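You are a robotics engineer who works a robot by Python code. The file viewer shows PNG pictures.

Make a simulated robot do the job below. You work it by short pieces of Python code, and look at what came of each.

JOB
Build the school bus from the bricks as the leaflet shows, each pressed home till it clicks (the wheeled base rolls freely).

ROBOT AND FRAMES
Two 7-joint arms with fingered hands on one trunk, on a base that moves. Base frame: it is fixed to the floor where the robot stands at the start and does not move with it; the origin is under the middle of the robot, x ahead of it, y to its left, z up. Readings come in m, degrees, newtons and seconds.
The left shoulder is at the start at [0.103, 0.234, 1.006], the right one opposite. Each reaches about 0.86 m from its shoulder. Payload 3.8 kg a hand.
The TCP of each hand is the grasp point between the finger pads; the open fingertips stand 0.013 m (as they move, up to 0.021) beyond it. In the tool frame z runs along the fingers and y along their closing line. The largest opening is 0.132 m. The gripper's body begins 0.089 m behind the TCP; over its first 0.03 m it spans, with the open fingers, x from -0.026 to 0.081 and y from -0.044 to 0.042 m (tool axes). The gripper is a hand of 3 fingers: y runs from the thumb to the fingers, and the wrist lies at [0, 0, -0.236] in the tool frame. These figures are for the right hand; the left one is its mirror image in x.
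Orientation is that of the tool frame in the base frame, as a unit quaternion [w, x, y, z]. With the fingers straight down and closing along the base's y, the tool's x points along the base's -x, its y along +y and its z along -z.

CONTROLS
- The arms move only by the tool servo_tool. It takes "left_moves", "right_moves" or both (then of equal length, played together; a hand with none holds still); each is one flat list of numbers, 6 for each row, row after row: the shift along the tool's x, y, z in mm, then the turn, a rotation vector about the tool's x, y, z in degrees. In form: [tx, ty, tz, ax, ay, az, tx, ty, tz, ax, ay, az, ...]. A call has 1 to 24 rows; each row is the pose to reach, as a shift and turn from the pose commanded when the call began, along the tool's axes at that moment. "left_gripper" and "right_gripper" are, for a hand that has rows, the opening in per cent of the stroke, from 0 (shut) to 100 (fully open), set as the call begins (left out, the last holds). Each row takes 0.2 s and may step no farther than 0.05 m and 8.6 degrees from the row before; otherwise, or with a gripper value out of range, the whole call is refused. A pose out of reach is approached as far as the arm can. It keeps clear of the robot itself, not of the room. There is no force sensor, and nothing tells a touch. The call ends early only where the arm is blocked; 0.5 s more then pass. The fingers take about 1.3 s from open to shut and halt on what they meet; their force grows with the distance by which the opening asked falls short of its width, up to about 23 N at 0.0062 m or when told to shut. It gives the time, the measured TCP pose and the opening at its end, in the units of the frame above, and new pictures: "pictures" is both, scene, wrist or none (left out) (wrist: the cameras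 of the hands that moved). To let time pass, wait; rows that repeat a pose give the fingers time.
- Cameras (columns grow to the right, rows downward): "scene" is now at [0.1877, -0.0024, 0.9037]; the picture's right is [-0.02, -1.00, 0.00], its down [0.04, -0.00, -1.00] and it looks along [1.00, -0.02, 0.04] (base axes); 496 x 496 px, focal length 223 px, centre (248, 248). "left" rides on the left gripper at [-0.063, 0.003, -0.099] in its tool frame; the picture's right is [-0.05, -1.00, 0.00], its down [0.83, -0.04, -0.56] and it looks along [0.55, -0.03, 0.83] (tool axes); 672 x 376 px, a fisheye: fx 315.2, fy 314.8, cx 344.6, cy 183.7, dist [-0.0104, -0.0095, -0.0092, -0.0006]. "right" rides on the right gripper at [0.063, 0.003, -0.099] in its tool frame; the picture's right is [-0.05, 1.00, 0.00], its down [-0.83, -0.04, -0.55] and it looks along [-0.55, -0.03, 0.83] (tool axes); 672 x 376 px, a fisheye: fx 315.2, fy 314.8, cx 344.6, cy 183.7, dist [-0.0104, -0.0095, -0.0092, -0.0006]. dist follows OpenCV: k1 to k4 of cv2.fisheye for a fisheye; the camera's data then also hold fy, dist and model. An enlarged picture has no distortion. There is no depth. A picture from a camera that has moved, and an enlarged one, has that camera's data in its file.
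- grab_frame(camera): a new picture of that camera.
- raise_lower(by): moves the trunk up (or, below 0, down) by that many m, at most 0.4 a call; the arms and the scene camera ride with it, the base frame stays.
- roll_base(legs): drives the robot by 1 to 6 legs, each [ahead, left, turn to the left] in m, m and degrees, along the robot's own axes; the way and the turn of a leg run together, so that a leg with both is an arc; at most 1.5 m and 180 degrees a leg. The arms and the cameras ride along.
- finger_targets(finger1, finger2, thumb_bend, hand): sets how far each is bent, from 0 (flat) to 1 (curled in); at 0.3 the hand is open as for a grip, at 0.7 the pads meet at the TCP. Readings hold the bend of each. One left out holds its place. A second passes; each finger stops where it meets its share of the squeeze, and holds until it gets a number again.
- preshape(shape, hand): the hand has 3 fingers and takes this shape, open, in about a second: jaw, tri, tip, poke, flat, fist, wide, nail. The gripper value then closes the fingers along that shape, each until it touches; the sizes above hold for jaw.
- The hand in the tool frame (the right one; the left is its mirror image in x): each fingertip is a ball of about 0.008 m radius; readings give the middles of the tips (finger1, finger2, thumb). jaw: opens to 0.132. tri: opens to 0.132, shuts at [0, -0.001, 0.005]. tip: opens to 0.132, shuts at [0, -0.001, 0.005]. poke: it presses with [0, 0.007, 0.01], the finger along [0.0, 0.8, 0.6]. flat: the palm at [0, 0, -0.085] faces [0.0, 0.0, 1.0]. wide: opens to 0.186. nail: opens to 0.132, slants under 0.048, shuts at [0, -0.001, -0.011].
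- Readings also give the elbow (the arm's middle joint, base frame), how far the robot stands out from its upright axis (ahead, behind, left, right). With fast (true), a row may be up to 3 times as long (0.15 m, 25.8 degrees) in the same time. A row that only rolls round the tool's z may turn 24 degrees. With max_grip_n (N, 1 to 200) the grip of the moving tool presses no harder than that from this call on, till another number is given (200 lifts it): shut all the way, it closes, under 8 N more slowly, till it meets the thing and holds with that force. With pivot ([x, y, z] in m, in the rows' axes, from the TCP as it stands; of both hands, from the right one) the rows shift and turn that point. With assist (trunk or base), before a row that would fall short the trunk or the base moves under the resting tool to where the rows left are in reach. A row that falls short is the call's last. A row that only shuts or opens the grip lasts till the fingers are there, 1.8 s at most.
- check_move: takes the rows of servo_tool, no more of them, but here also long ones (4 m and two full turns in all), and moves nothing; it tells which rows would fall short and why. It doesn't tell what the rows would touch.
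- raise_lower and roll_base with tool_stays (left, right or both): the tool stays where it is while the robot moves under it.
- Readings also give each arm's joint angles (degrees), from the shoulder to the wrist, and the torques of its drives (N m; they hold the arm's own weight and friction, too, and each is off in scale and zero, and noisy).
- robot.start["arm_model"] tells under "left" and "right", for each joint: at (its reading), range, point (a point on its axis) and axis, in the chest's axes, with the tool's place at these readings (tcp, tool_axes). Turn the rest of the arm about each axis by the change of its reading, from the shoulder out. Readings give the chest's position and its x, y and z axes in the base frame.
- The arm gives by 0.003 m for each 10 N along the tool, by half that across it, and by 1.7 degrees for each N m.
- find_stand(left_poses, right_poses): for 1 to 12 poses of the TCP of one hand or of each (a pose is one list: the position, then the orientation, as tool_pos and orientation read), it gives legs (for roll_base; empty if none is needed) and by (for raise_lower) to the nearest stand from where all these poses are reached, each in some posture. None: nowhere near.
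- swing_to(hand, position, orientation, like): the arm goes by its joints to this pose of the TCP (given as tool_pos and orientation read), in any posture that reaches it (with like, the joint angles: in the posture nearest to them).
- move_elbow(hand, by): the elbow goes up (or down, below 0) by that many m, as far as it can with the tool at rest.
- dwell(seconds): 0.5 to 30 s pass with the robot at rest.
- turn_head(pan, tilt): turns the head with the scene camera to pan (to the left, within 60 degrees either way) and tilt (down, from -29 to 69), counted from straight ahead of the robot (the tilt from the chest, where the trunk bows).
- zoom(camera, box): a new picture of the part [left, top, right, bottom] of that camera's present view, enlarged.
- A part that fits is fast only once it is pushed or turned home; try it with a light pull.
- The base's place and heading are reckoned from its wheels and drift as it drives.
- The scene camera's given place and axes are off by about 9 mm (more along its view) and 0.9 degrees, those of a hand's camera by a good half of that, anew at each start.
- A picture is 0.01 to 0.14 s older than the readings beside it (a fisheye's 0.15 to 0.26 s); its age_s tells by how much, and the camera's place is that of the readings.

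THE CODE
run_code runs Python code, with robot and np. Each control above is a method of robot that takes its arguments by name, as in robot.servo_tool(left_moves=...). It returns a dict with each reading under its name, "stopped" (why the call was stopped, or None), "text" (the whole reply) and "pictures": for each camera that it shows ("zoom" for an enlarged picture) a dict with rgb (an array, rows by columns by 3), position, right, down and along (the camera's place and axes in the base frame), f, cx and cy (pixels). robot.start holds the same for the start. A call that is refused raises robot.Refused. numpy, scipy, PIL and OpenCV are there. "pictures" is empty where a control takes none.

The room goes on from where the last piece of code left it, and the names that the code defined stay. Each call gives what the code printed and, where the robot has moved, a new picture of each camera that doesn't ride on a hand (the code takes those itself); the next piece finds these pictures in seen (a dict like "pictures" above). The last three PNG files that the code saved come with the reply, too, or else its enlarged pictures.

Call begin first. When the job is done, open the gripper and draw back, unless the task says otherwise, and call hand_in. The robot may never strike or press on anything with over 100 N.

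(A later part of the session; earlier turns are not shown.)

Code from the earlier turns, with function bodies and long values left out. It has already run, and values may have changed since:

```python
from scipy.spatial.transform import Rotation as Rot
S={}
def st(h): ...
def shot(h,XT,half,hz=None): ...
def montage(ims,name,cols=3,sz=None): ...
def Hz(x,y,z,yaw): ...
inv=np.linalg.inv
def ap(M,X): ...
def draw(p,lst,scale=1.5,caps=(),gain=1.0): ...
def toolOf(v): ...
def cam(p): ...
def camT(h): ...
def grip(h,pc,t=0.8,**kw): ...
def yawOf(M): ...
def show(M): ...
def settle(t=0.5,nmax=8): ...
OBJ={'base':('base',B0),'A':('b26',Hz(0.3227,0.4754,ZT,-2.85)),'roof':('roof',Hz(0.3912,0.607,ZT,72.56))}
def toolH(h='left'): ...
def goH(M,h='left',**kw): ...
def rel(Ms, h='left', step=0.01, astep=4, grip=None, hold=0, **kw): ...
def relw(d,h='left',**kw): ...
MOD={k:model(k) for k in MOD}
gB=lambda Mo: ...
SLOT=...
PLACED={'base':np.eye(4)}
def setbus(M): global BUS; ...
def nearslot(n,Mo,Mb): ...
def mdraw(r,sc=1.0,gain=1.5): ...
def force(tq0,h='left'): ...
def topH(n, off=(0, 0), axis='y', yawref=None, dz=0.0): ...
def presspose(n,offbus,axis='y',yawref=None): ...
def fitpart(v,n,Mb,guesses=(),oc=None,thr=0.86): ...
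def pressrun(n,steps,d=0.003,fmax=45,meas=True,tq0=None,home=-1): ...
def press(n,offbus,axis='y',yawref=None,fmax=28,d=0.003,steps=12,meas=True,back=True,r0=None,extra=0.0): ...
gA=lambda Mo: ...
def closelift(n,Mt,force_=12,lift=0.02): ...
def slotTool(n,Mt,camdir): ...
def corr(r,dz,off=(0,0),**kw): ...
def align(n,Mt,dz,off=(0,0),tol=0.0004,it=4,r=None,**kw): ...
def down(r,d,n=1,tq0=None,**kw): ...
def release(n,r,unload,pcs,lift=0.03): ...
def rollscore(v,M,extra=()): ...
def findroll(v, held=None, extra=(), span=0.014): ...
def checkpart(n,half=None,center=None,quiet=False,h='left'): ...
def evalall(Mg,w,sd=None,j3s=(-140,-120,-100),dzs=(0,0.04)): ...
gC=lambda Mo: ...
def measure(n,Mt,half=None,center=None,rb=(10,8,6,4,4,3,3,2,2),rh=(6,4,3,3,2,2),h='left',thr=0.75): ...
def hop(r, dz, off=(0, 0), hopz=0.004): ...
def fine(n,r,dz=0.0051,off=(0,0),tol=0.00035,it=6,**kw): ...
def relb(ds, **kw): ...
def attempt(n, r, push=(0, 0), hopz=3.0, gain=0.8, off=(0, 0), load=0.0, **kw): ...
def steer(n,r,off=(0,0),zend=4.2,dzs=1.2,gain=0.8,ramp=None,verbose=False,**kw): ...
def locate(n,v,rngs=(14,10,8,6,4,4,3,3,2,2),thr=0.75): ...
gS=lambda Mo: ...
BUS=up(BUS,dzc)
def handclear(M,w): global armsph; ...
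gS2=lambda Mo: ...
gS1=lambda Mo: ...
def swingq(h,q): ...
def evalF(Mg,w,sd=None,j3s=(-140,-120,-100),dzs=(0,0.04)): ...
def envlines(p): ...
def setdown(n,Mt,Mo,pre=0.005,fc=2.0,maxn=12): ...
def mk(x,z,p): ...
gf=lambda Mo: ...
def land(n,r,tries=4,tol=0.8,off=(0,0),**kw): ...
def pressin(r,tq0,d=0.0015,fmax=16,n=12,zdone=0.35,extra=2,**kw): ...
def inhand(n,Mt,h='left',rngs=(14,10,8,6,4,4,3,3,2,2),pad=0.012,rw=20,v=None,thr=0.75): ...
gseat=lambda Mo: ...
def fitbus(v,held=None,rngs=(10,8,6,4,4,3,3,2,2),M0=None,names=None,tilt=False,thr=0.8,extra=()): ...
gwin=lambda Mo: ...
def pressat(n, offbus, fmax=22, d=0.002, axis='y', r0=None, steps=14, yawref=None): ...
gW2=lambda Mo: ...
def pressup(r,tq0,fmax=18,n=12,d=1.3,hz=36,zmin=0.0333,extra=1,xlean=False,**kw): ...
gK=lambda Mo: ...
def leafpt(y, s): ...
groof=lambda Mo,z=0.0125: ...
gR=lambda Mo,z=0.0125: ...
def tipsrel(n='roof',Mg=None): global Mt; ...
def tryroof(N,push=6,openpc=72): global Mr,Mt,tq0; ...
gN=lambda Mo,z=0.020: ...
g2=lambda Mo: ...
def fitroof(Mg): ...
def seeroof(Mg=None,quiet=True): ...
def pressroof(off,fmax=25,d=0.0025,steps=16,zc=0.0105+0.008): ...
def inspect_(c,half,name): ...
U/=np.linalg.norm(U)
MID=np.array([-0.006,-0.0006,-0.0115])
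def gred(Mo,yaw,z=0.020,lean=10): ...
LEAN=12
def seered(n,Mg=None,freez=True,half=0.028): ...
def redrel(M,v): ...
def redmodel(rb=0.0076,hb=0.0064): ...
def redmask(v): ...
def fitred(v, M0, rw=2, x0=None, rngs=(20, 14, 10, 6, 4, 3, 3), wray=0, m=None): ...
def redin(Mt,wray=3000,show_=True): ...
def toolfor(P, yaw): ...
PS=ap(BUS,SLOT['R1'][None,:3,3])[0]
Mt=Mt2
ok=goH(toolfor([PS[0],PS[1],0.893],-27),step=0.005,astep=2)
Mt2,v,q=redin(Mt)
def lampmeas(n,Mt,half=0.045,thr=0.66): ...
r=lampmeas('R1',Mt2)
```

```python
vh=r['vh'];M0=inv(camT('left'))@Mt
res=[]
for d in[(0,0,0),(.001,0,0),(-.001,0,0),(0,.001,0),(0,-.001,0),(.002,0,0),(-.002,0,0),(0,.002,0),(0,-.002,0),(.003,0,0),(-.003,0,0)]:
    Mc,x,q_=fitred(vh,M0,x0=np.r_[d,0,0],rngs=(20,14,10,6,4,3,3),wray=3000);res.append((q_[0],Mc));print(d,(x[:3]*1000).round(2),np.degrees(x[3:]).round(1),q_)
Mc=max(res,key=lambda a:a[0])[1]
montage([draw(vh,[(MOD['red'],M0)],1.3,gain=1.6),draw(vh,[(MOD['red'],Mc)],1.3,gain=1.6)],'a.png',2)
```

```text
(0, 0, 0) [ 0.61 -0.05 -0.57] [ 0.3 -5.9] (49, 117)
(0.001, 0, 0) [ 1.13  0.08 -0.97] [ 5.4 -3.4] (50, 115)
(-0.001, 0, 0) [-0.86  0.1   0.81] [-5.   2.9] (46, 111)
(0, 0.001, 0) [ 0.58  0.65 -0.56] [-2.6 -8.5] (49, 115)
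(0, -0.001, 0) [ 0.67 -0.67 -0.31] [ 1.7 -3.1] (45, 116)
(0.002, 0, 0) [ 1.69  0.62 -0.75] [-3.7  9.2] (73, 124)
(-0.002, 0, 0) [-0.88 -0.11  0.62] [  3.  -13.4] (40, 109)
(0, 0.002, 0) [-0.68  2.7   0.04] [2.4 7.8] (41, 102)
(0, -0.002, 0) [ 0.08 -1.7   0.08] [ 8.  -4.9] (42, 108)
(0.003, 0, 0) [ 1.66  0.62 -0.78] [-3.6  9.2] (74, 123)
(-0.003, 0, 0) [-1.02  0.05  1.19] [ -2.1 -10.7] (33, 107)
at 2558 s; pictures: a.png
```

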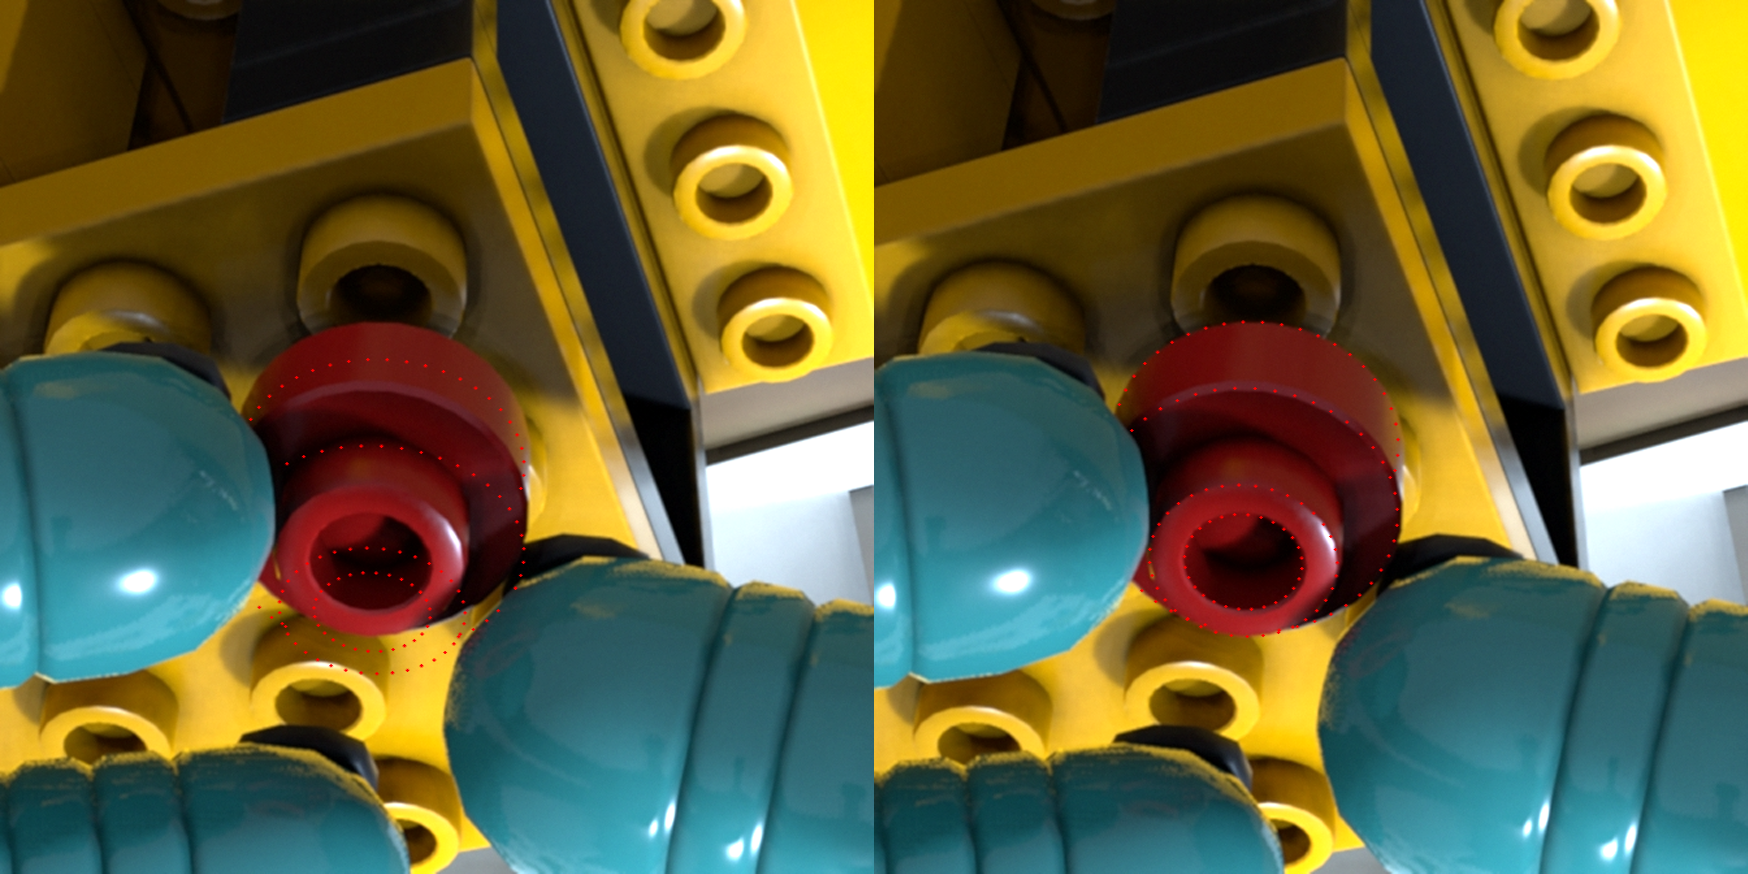

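```python
def redin(Mt,wray=3000,show_=True,thr=0.62):
    v=redmask(shot('left',(toolH()@Mt)[:3,3]+[0,0,0.006],0.022,0.008));M0=inv(camT('left'))@Mt;bst=None
    for d in[(0,0,0),(.001,0,0),(-.001,0,0),(.002,0,0),(0,.001,0),(0,-.001,0),(-.002,0,0),(.003,0,0),(0,.002,0),(0,-.002,0),(-.003,0,0)]:
        Mc,x,q_=fitred(v,M0,x0=np.r_[d,0,0],rngs=(14,10,6,4,3,3),wray=wray)
        if bst is None or q_[0]>bst[2][0]: bst=(Mc,x,q_)
        if bst[2][0]/bst[2][1]>thr: break
    Mt2=camT('left')@bst[0]
    if show_: print('red in hand',bst[2],'d',(bst[1][:3]*1000).round(2),np.degrees(bst[1][3:]).round(1),show(toolH()@Mt2),S['left_fingertips'])
    return Mt2,v,bst[2]
Mt_old=Mt.copy()
Mt=camT('left')@Mc
for w in(0,500,3000):
    M2,x,q_=fitred(vh,Mc,rngs=(6,4,3,3,2),wray=w,rw=0.5);print(w,x[:3]*1000,np.degrees(x[3:]),q_,show(toolOf(vh)@camT('left')@M2))
Lb=inv(r['Mb'])@toolOf(r['v'])@Mt;print((Lb[:3,3]-SLOT['R1'][:3,3])*1000,np.degrees(Lb[:2,2]))
print('tips in lamp frame',(ap(inv(Mt),np.array(S['left_fingertips']))*1000).round(1))
print('tips in bus frame rel lamp',((ap(inv(r['Mb'])@toolOf(r['v']),np.array(S['left_fingertips']))-Lb[:3,3])*1000).round(1))
print('ray in bus',(inv(r['Mb'])@cam(r['v']))[:3,3]-Lb[:3,3])
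```

```text
0 [0.1728 0.0441 0.2579] [-0.0261  0.2495] (77, 124) xyz [0.3274 0.3245 0.8918] yaw -42.54 tilt(zaxis) [ 9.35 -3.55]
500 [0.1756 0.0412 0.2614] [-0.041  0.237] (73, 124) xyz [0.3274 0.3245 0.8918] yaw -42.54 tilt(zaxis) [ 9.35 -3.53]
3000 [0.1241 0.0327 0.1839] [-0.0285  0.2208] (76, 124) xyz [0.3273 0.3245 0.8917] yaw -42.53 tilt(zaxis) [ 9.33 -3.53]
[ 0.4445 -0.4925 15.3795] [2.5202 9.4271]
tips in lamp frame [[ -0.6  14.5  10.5]
 [-22.2  -1.   13.1]
 [ -4.9 -14.   10.2]]
tips in bus frame rel lamp [[-11.5   9.8   9.5]
 [-11.8 -15.9  16.4]
 [  8.7 -10.5  11.7]]
ray in bus [0.0304 0.0735 0.0844]
at 2558 s; pictures: none, as the robot has not moved
```

```python
def lampmeas(n,Mt,half=0.045,thr=0.62,wray=3000):
    Mt2,vh,qh=redin(Mt,show_=False,wray=wray)
    v=redmask(shot('left',ap(BUS,SLOT[n][None,:3,3]*[0.8,0.6,1])[0],half,0.016))
    Mh=inv(camT('left'))@Mt2
    Mb,qb=fitbus(v,(MOD['red'],Mh),thr=thr)
    Mo=toolOf(v)@Mt2;Lb=inv(Mb)@Mo;e=(Lb[:3,3]-SLOT[n][:3,3])
    print(n,'err mm',(e*1000).round(2),'tilt',np.degrees(Lb[:2,2]).round(1),'slip',((inv(Mt)@Mt2)[:3,3]*1000).round(2),qh,'| bus',Mb[:3,3].round(4),round(yawOf(Mb),2),qb,'w',S['left_width'])
    setbus(Hz(Mb[0,3],Mb[1,3],BUS[2,3],yawOf(Mb)))
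    return dict(v=v,vh=vh,Mt=Mt2,Mb=Mb,e=e,Mh=Mh,n=n,Lb=Lb)
def lampcorr(r,dz,off=(0,0),frac=1.0,**kw):
    Lb=r['Lb'];ax=np.cross(Lb[:3,2],[0,0,1]);ax=ax/max(1e-9,np.linalg.norm(ax))*np.arcsin(np.linalg.norm(ax))*frac
    L2=np.eye(4);L2[:3,:3]=Rot.from_rotvec(ax).as_matrix()@Lb[:3,:3];L2[:3,3]=SLOT[r['n']][:3,3]+[off[0],off[1],dz]
    D=r['Mt']@inv(Lb)@L2@inv(r['Mt']);rel(D,**kw);settle();return D
def lampshow(r,name='a.png'):
    montage([draw(r['vh'],[(MOD['red'],r['Mh'])],1.4,gain=1.6),mdraw(r,1.4,1.4)],name,2,940)
r['Mt']=Mt;r['Lb']=Lb
D=lampcorr(r,0.0085,step=0.0015,astep=1.5)
st('left')
r=lampmeas('R1',Mt,wray=1000);lampshow(r)
```

```text
left T [0.3205 0.3291 0.886 ] z [-0.001  0.058 -0.998] yaw -27.2 elb [0.17  0.541 1.252] w 0.0043 q [111.0, 71.5, -111.0, 97.0, 103.4, -65.6, 125.8] ('back', 0.079)
R1 err mm [0.14 0.57 8.72] tilt [-1.9  1.8] slip [0.05 0.23 0.24] (76, 126) | bus [0.3076 0.367  0.8124] -95.51 (426, 604) w 0.0043
at 2561 s; pictures: scene, a.png
```

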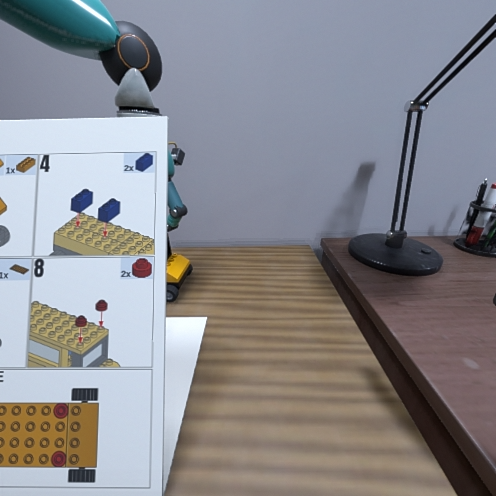

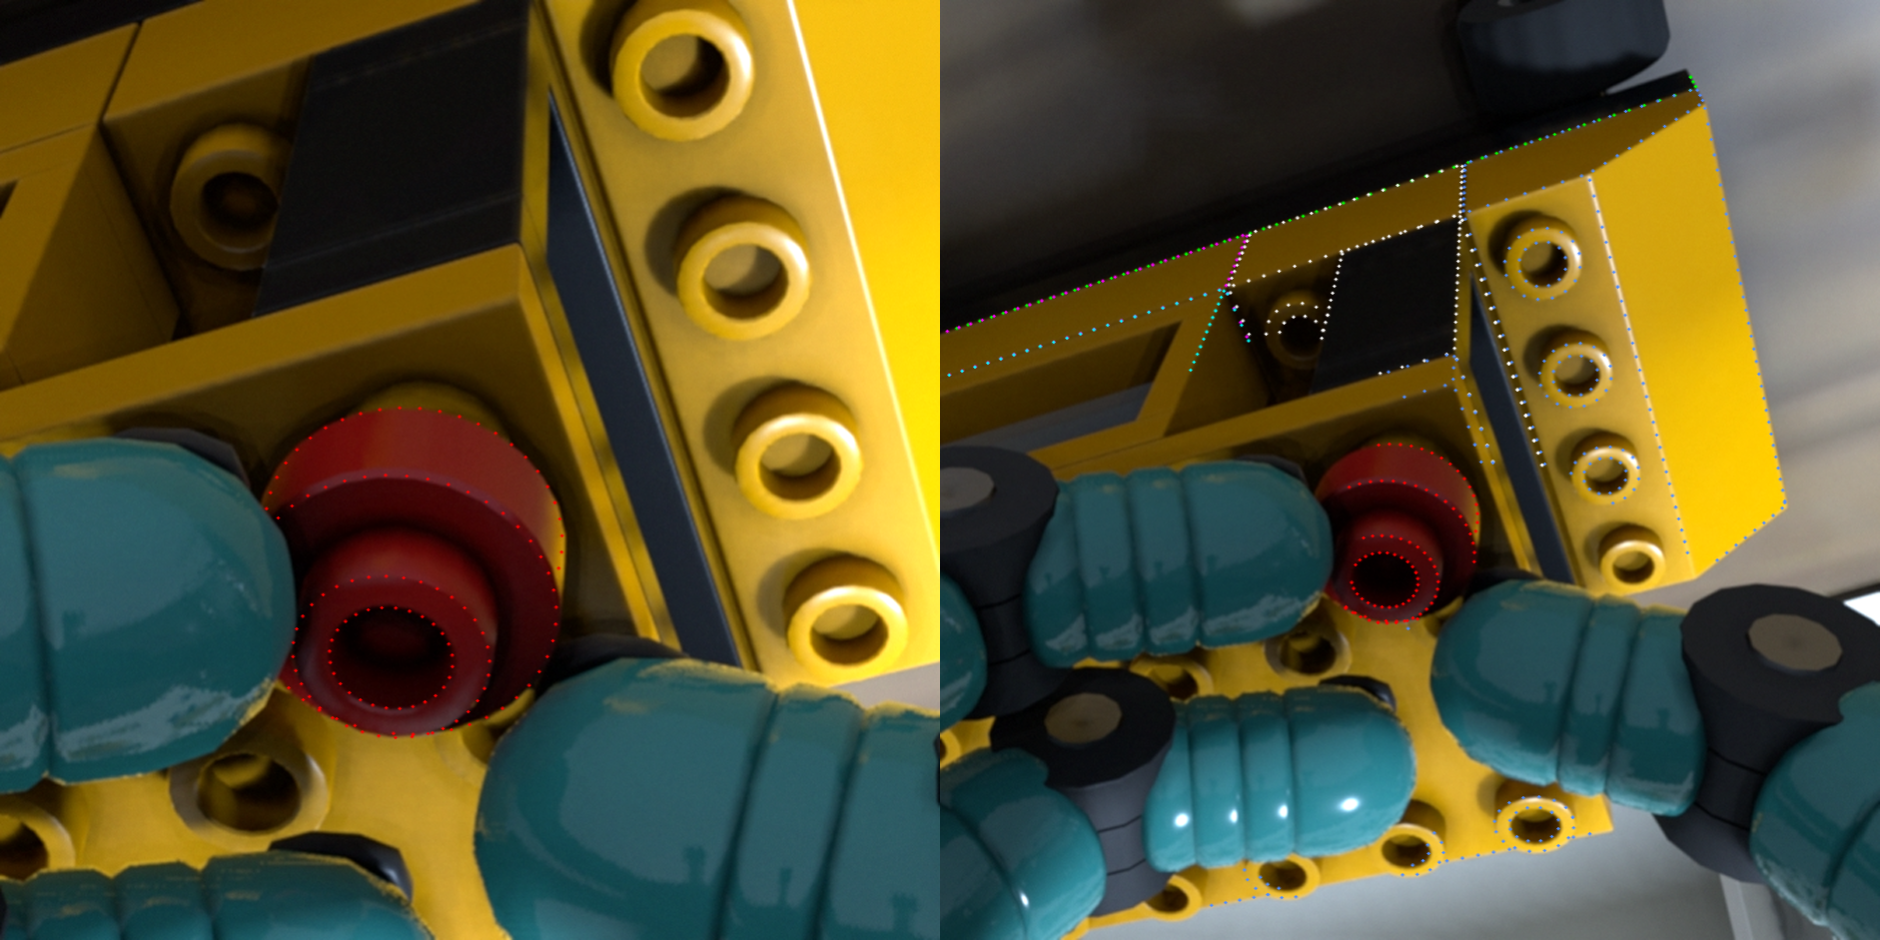

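```python
D=lampcorr(r,0.0055,frac=0.7,step=0.001,astep=1.0)
tq0=list(S['left_joint torques'])
r=lampmeas('R1',r['Mt'],wray=1000);lampshow(r)
```

```text
R1 err mm [-0.72  0.37  5.75] tilt [-0.7  1.3] slip [ 0.13 -0.1   0.28] (77, 128) | bus [0.3073 0.3666 0.8124] -95.43 (422, 623) w 0.0043
at 2563 s; pictures: scene, a.png
```

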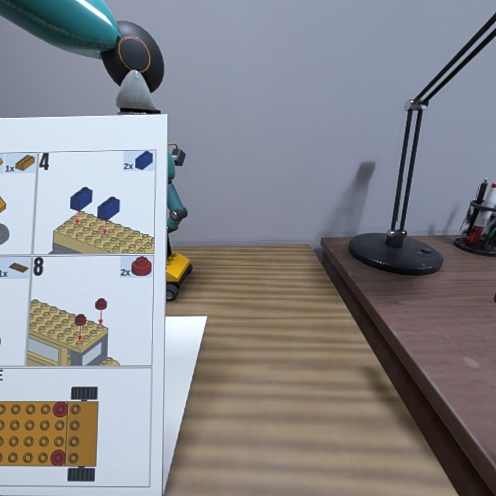

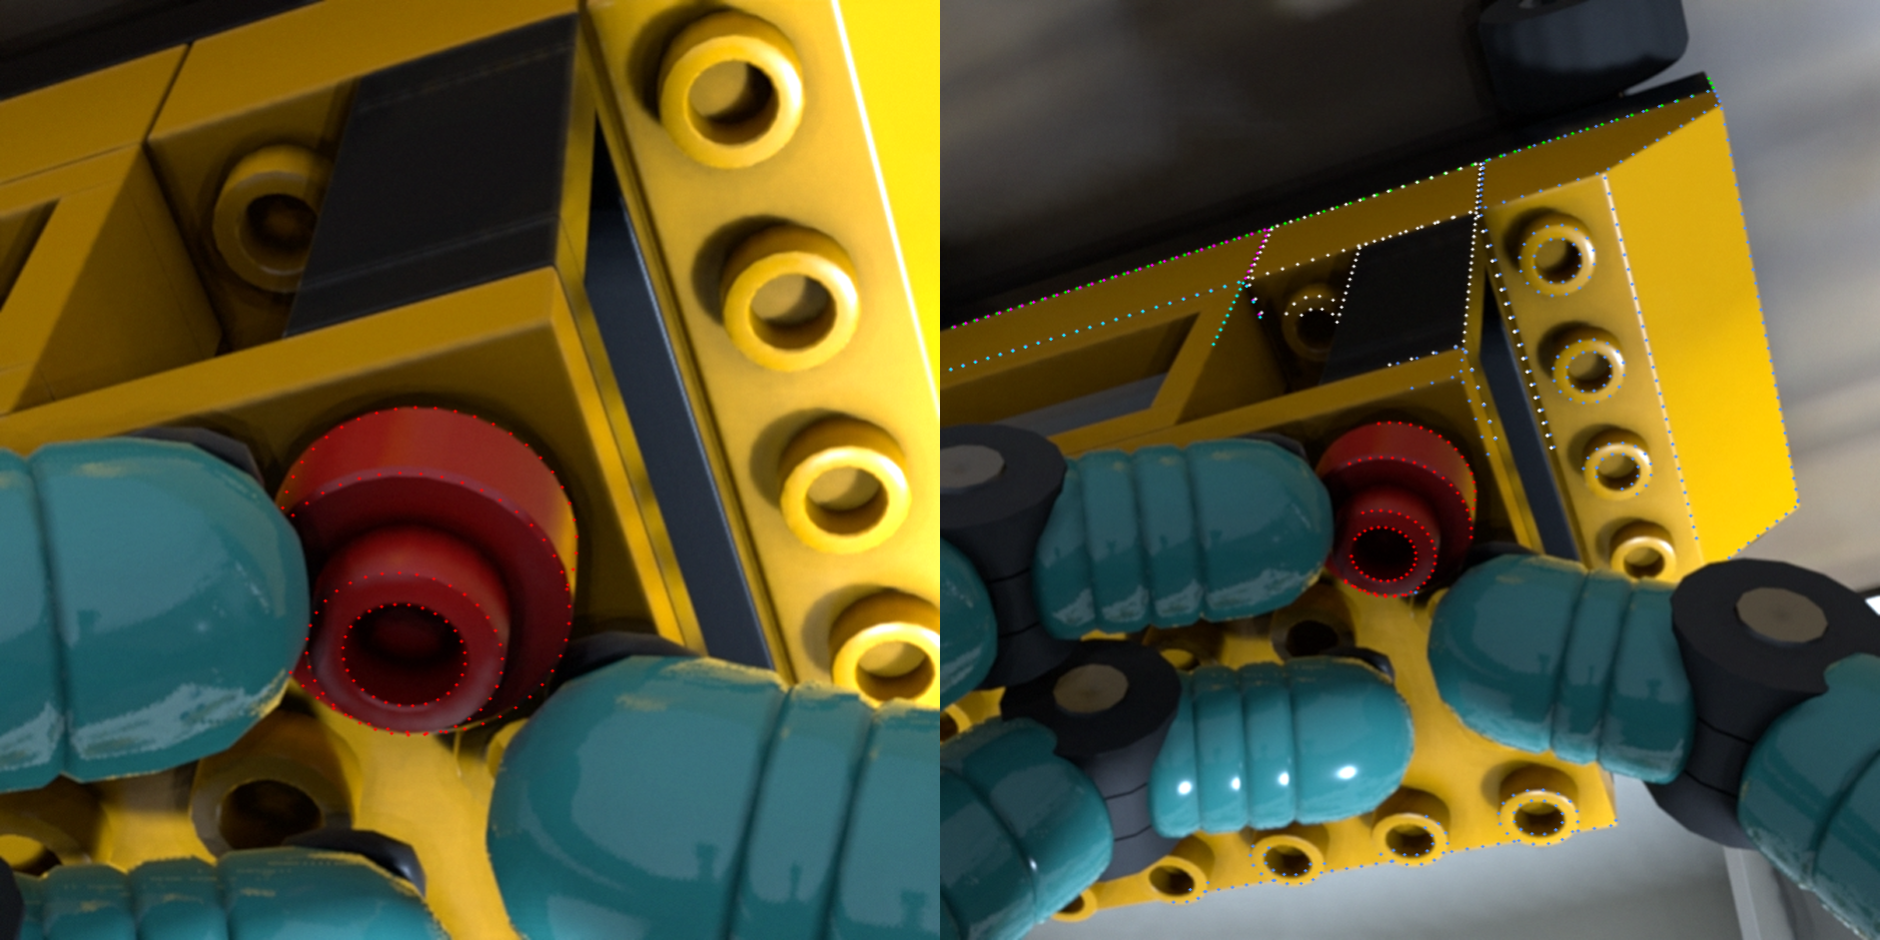

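```python
def lampstep(r,dz,g=0.7,lim=0.6,**kw):
    e=r['e']*1000;c=np.clip(-e[:2]*g,-lim,lim)
    relb([[c[0],c[1],dz]],step=0.001);settle();r=lampmeas(r['n'],r['Mt'],wray=1000);print('   F',force(tq0),'tcp z',toolH()[2,3].round(4),np.array(S['left_fingertips'])[:,1:].ravel());return r
r=lampstep(r,-0.9)
if np.abs(r['e'][:2]).max()<0.0006: r=lampstep(r,-1.2)
lampshow(r)
```

```text
R1 err mm [ 0.35 -0.63  4.71] tilt [-1.1  1.1] slip [-0.03 -0.03 -0.06] (77, 128) | bus [0.3078 0.3675 0.8121] -95.4 (417, 626) w 0.0043
   F -0.1 tcp z 0.8801 [ 0.0137 -0.01    0.0045 -0.0125 -0.0131 -0.0115]
at 2565 s; pictures: scene, a.png
```

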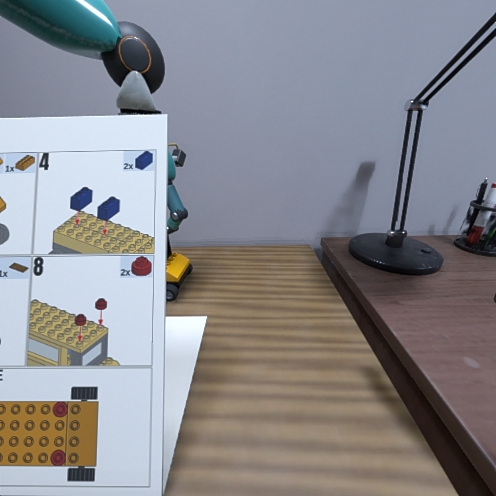

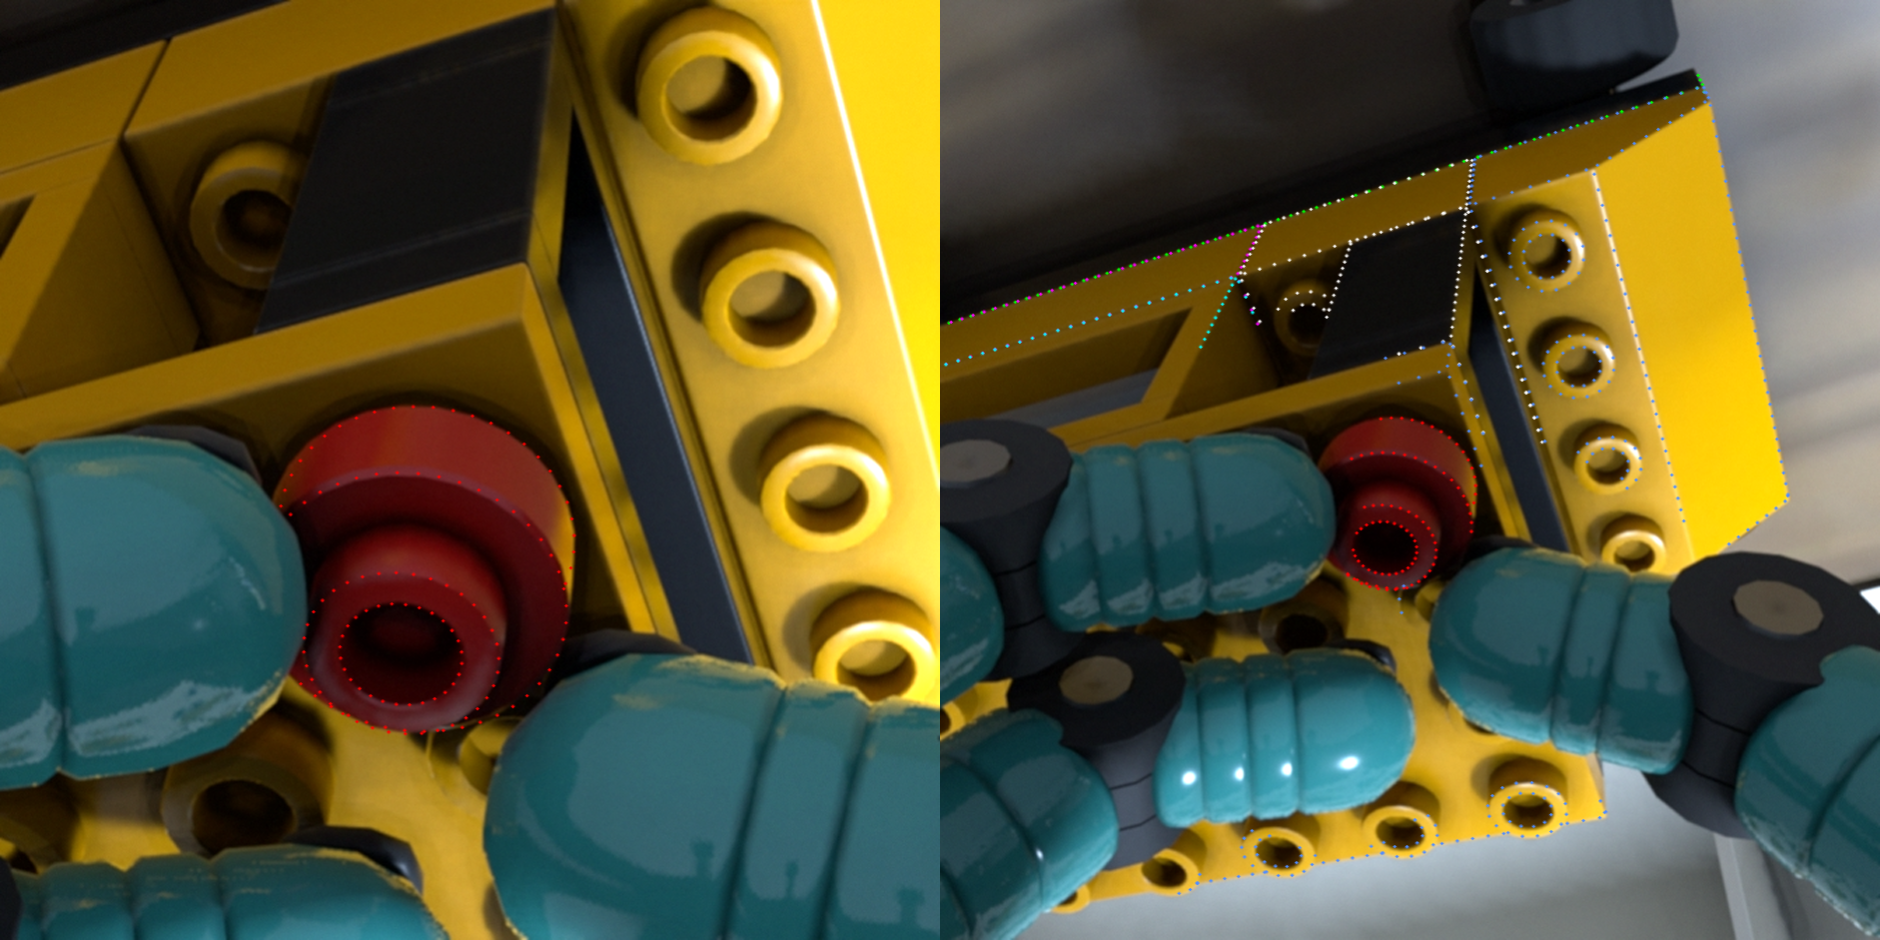

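```python
r=lampstep(r,-1.3,g=0.5)
lampshow(r)
```

```text
R1 err mm [0.29 0.5  4.22] tilt [2.3 7.1] slip [0.32 0.26 0.24] (79, 127) | bus [0.3066 0.3679 0.8121] -95.45 (447, 631) w 0.0044
   F -0.6 tcp z 0.8803 [ 0.0137 -0.01    0.0045 -0.0125 -0.0131 -0.0115]
at 2567 s; pictures: scene, a.png
```

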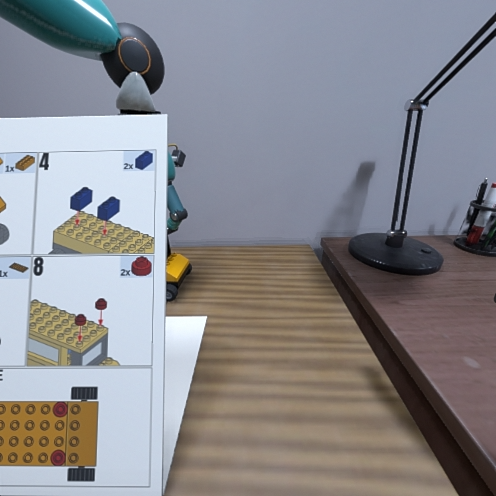

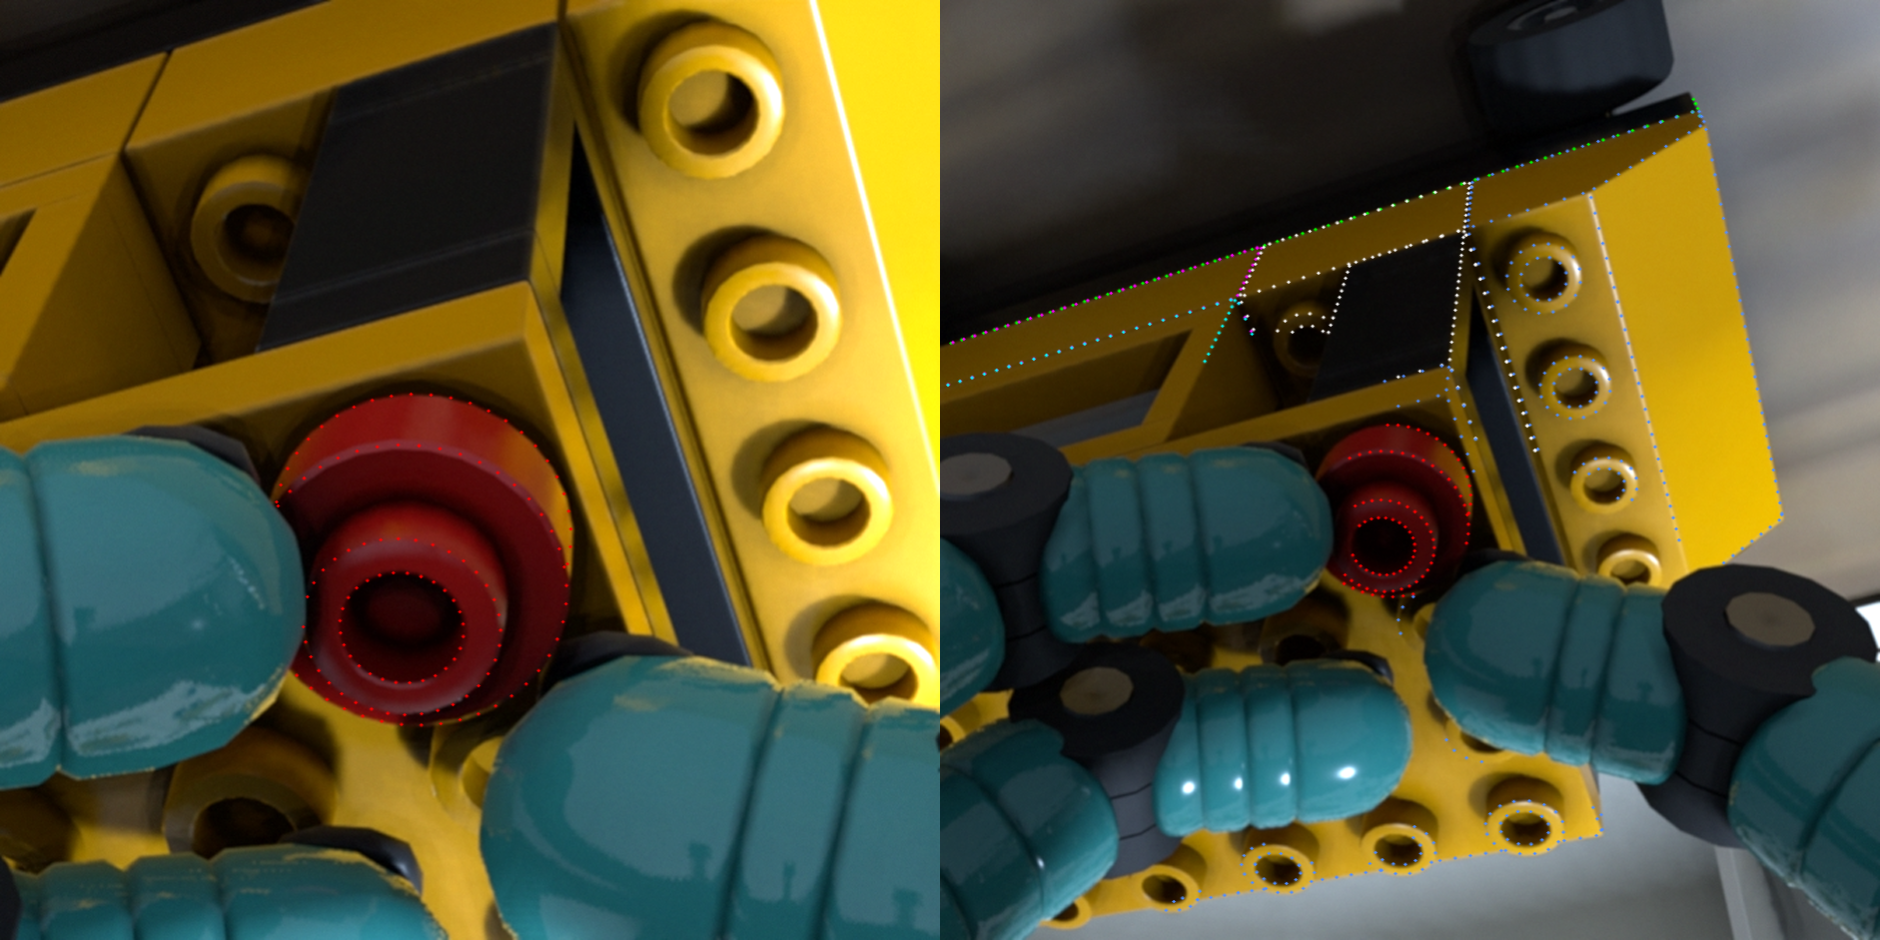

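```python
def lampmv(r,d):
    relb([d],step=0.001);settle();r=lampmeas(r['n'],r['Mt'],wray=1000);Lt=inv(r['Mb'])@toolOf(r['v']);print('   F',force(tq0),'tcp',((Lt[:3,3]-SLOT[r['n']][:3,3])*1000).round(2),np.array(S['left_fingertips'])[:,1:].ravel());return r
r=lampmv(r,[-0.1,-0.4,-0.6])
lampshow(r)
```

```text
R1 err mm [0.29 0.03 3.52] tilt [-0.2  7.4] slip [-0.3  -0.14 -0.38] (81, 126) | bus [0.3066 0.3679 0.812 ] -95.44 (432, 626) w 0.0041
   F 1.6 tcp [-3.83 -8.16  3.11] [ 0.0137 -0.01    0.0045 -0.0125 -0.0118 -0.0113]
at 2568 s; pictures: scene, a.png
```

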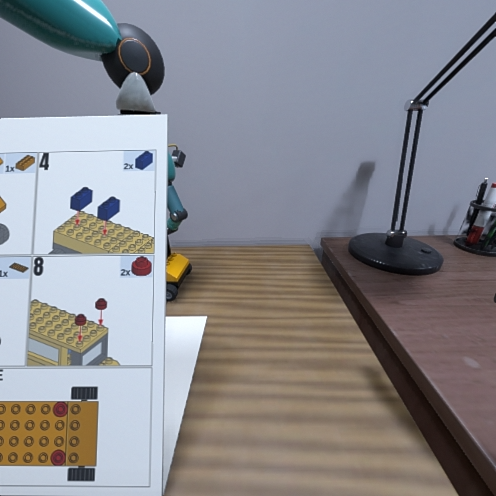

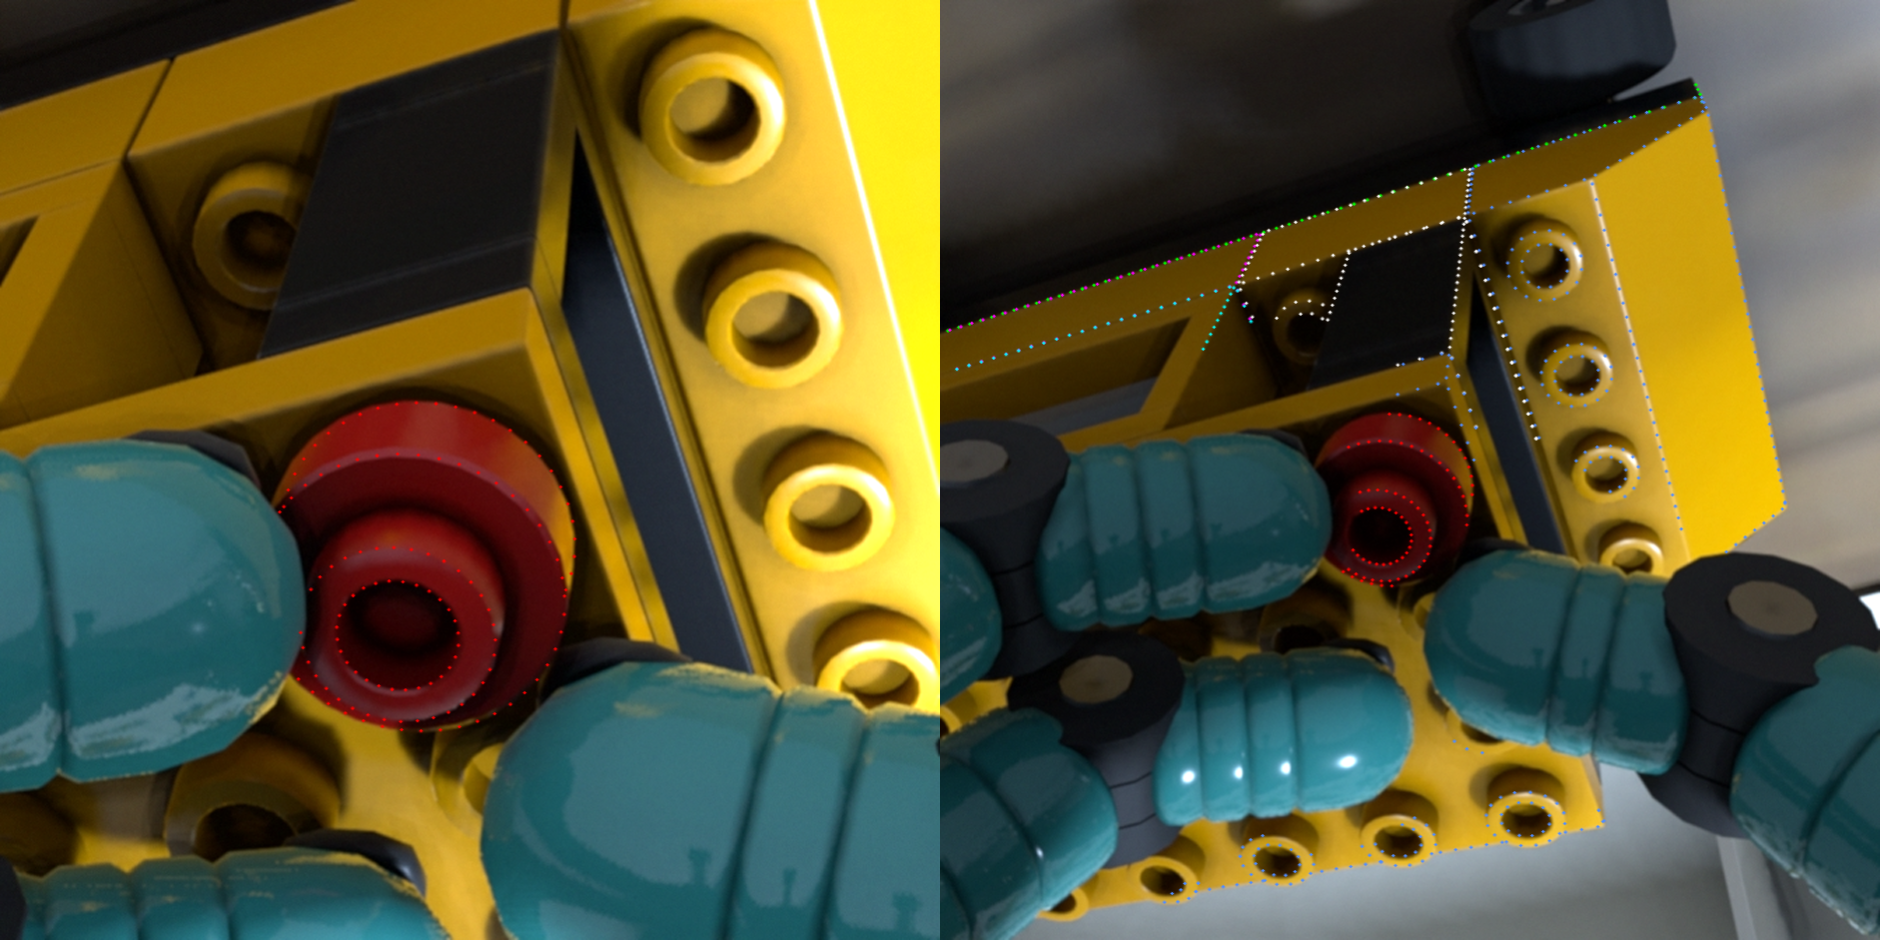

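```python
r=lampmv(r,[-0.1,-0.4,-1.0])
lampshow(r)
```

```text
R1 err mm [0.34 0.09 3.48] tilt [-2.9  8. ] slip [0.21 0.12 0.12] (79, 123) | bus [0.3066 0.3678 0.8121] -95.39 (437, 634) w 0.0036
   F 2.1 tcp [-3.82 -8.34  2.97] [ 0.0137 -0.01    0.0041 -0.0117 -0.0118 -0.0113]
at 2570 s; pictures: scene, a.png
```

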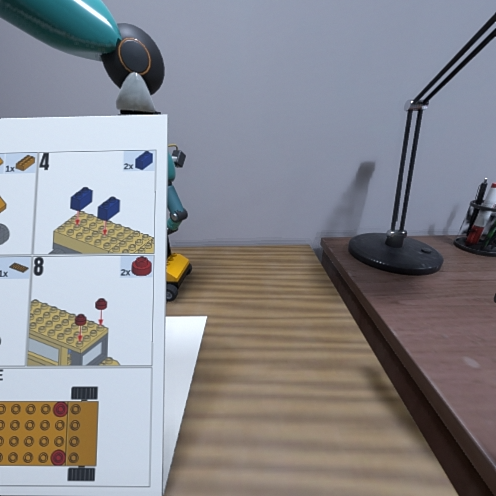

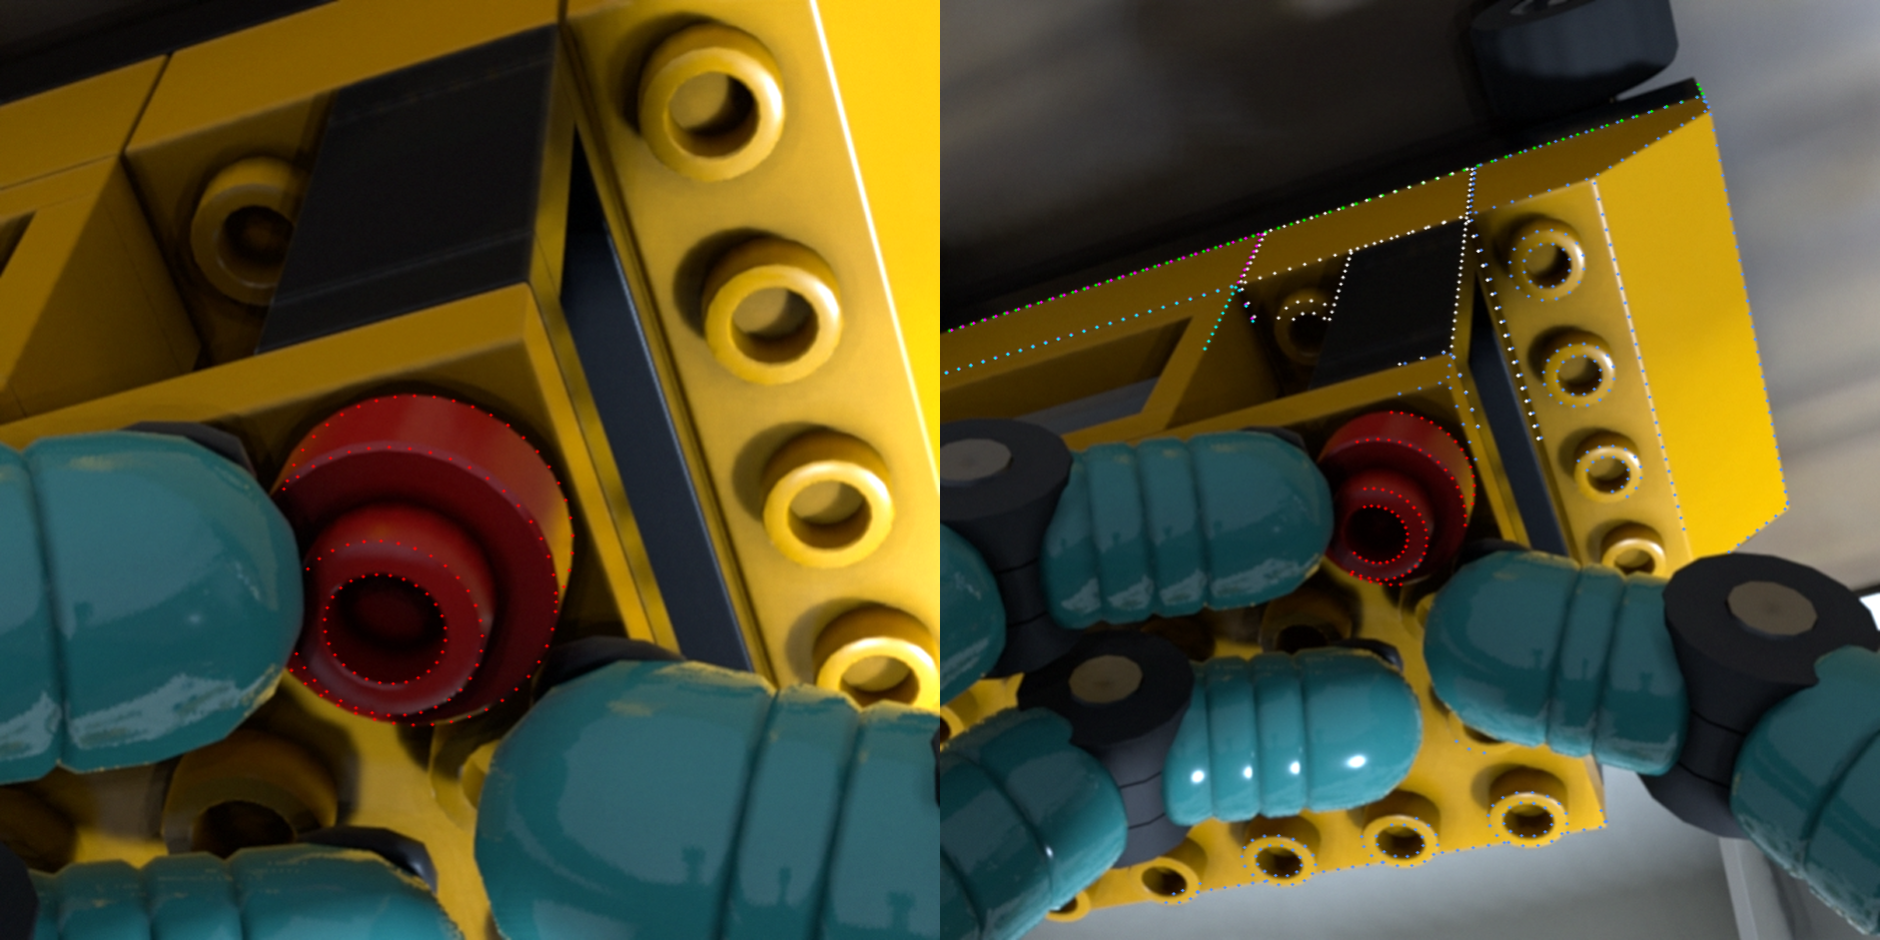

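```python
D=lampcorr(r,r['e'][2]+0.0003,off=(r['e'][0],r['e'][1]-0.0003),frac=0.6,step=0.001,astep=1.0)
r=lampmeas(r['n'],r['Mt'],wray=1000);Lt=inv(r['Mb'])@toolOf(r['v']);print('   F',force(tq0),'tcp',((Lt[:3,3]-SLOT[r['n']][:3,3])*1000).round(2),np.array(S['left_fingertips'])[:,1:].ravel())
print(((ap(Lt,np.array(S['left_fingertips']))-SLOT['R1'][:3,3])*1000).round(1))
lampshow(r)
```

```text
R1 err mm [ 0.24 -0.13  2.22] tilt [-6.1  2.9] slip [ 0.7  -0.22 -0.02] (80, 123) | bus [0.307  0.3659 0.8123] -95.4 (429, 652) w 0.0037
   F 2.2 tcp [-4.54 -8.93  1.19] [ 0.0137 -0.01    0.0041 -0.0117 -0.0118 -0.0113]
[[-11.8   6.1  13.5]
 [-11.6 -19.8  12.7]
 [  7.4 -14.5  10.8]]
at 2572 s; pictures: scene, a.png
```

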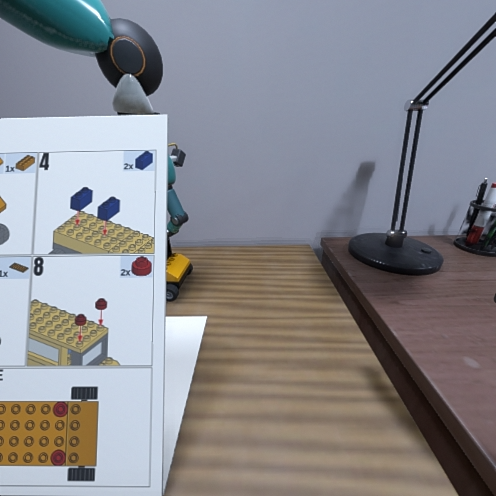

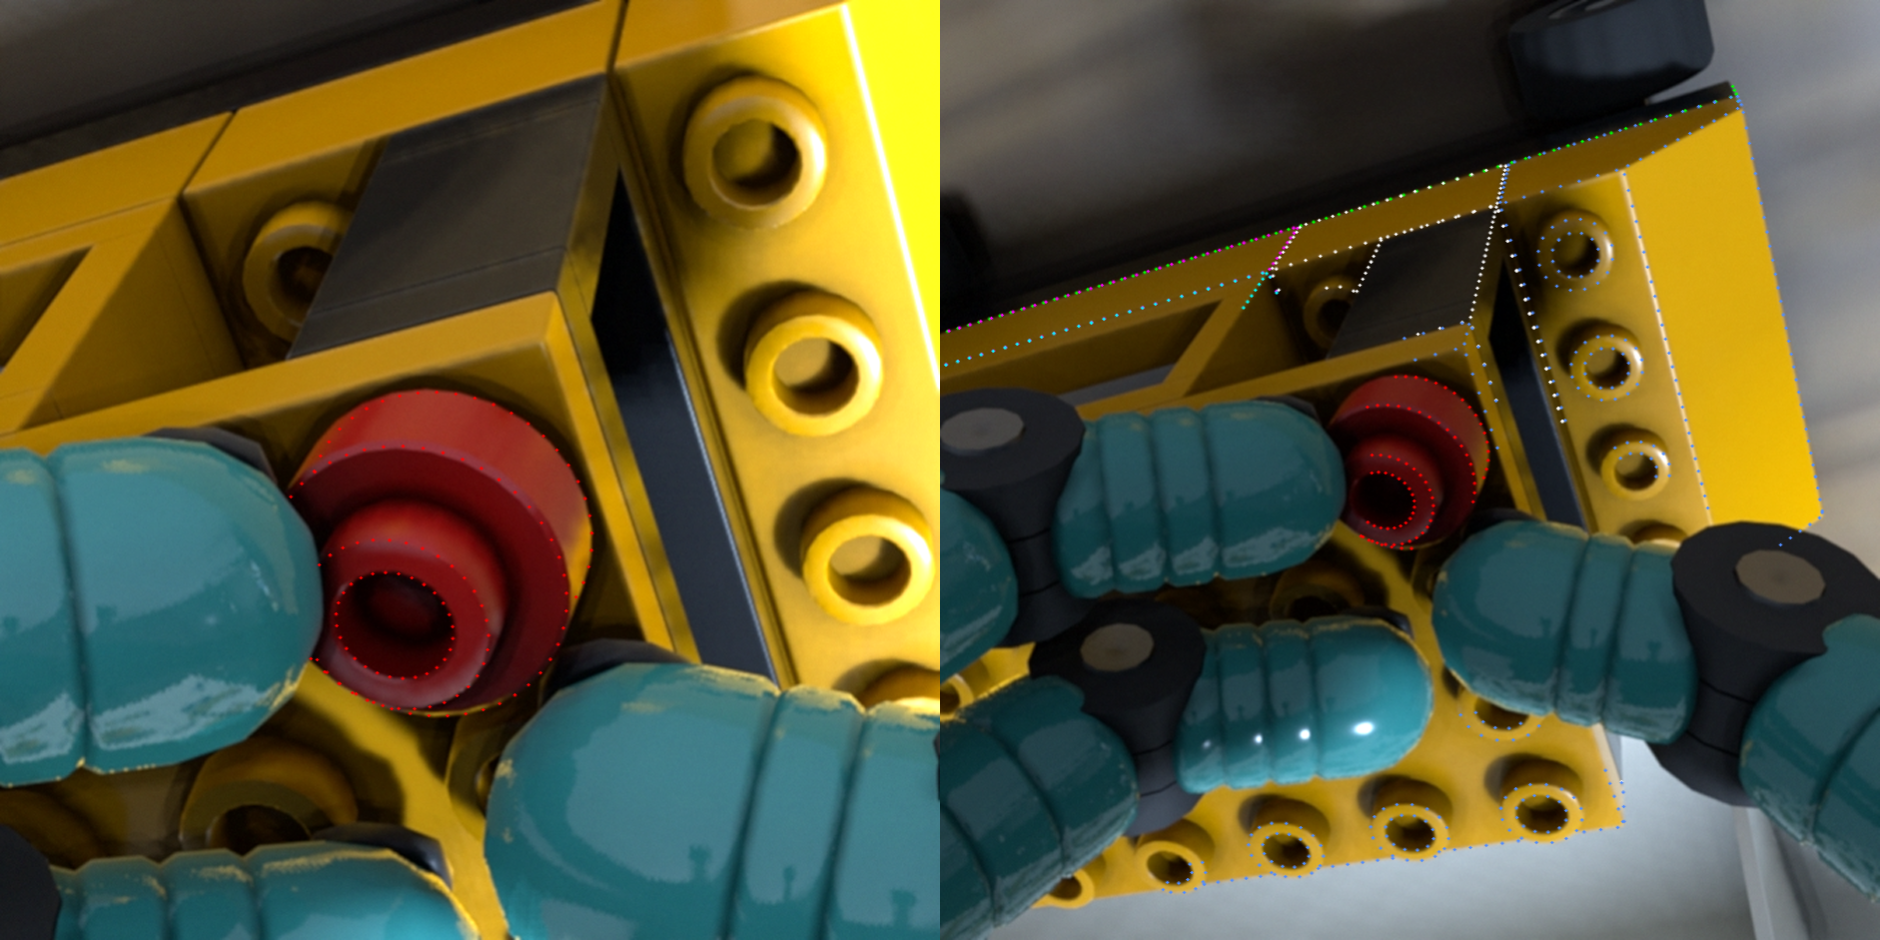

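```python
relw([0,0,0.001],step=0.001);settle()
grip('left',9)
r2=lampmeas(r['n'],r['Mt'],wray=300);print(np.array(S['left_fingertips']))
lampshow(r2)
```

```text
R1 err mm [-3.86 -2.15 -0.02] tilt [-7.3  1.6] slip [-1.87 -0.8  -3.2 ] (62, 138) | bus [0.307  0.3634 0.8129] -95.4 (507, 727) w 0.0107
[[-0.0118  0.015  -0.01  ]
 [ 0.0122  0.0086 -0.0118]
 [-0.0001 -0.0178 -0.0123]]
at 2577 s; pictures: scene, a.png
```

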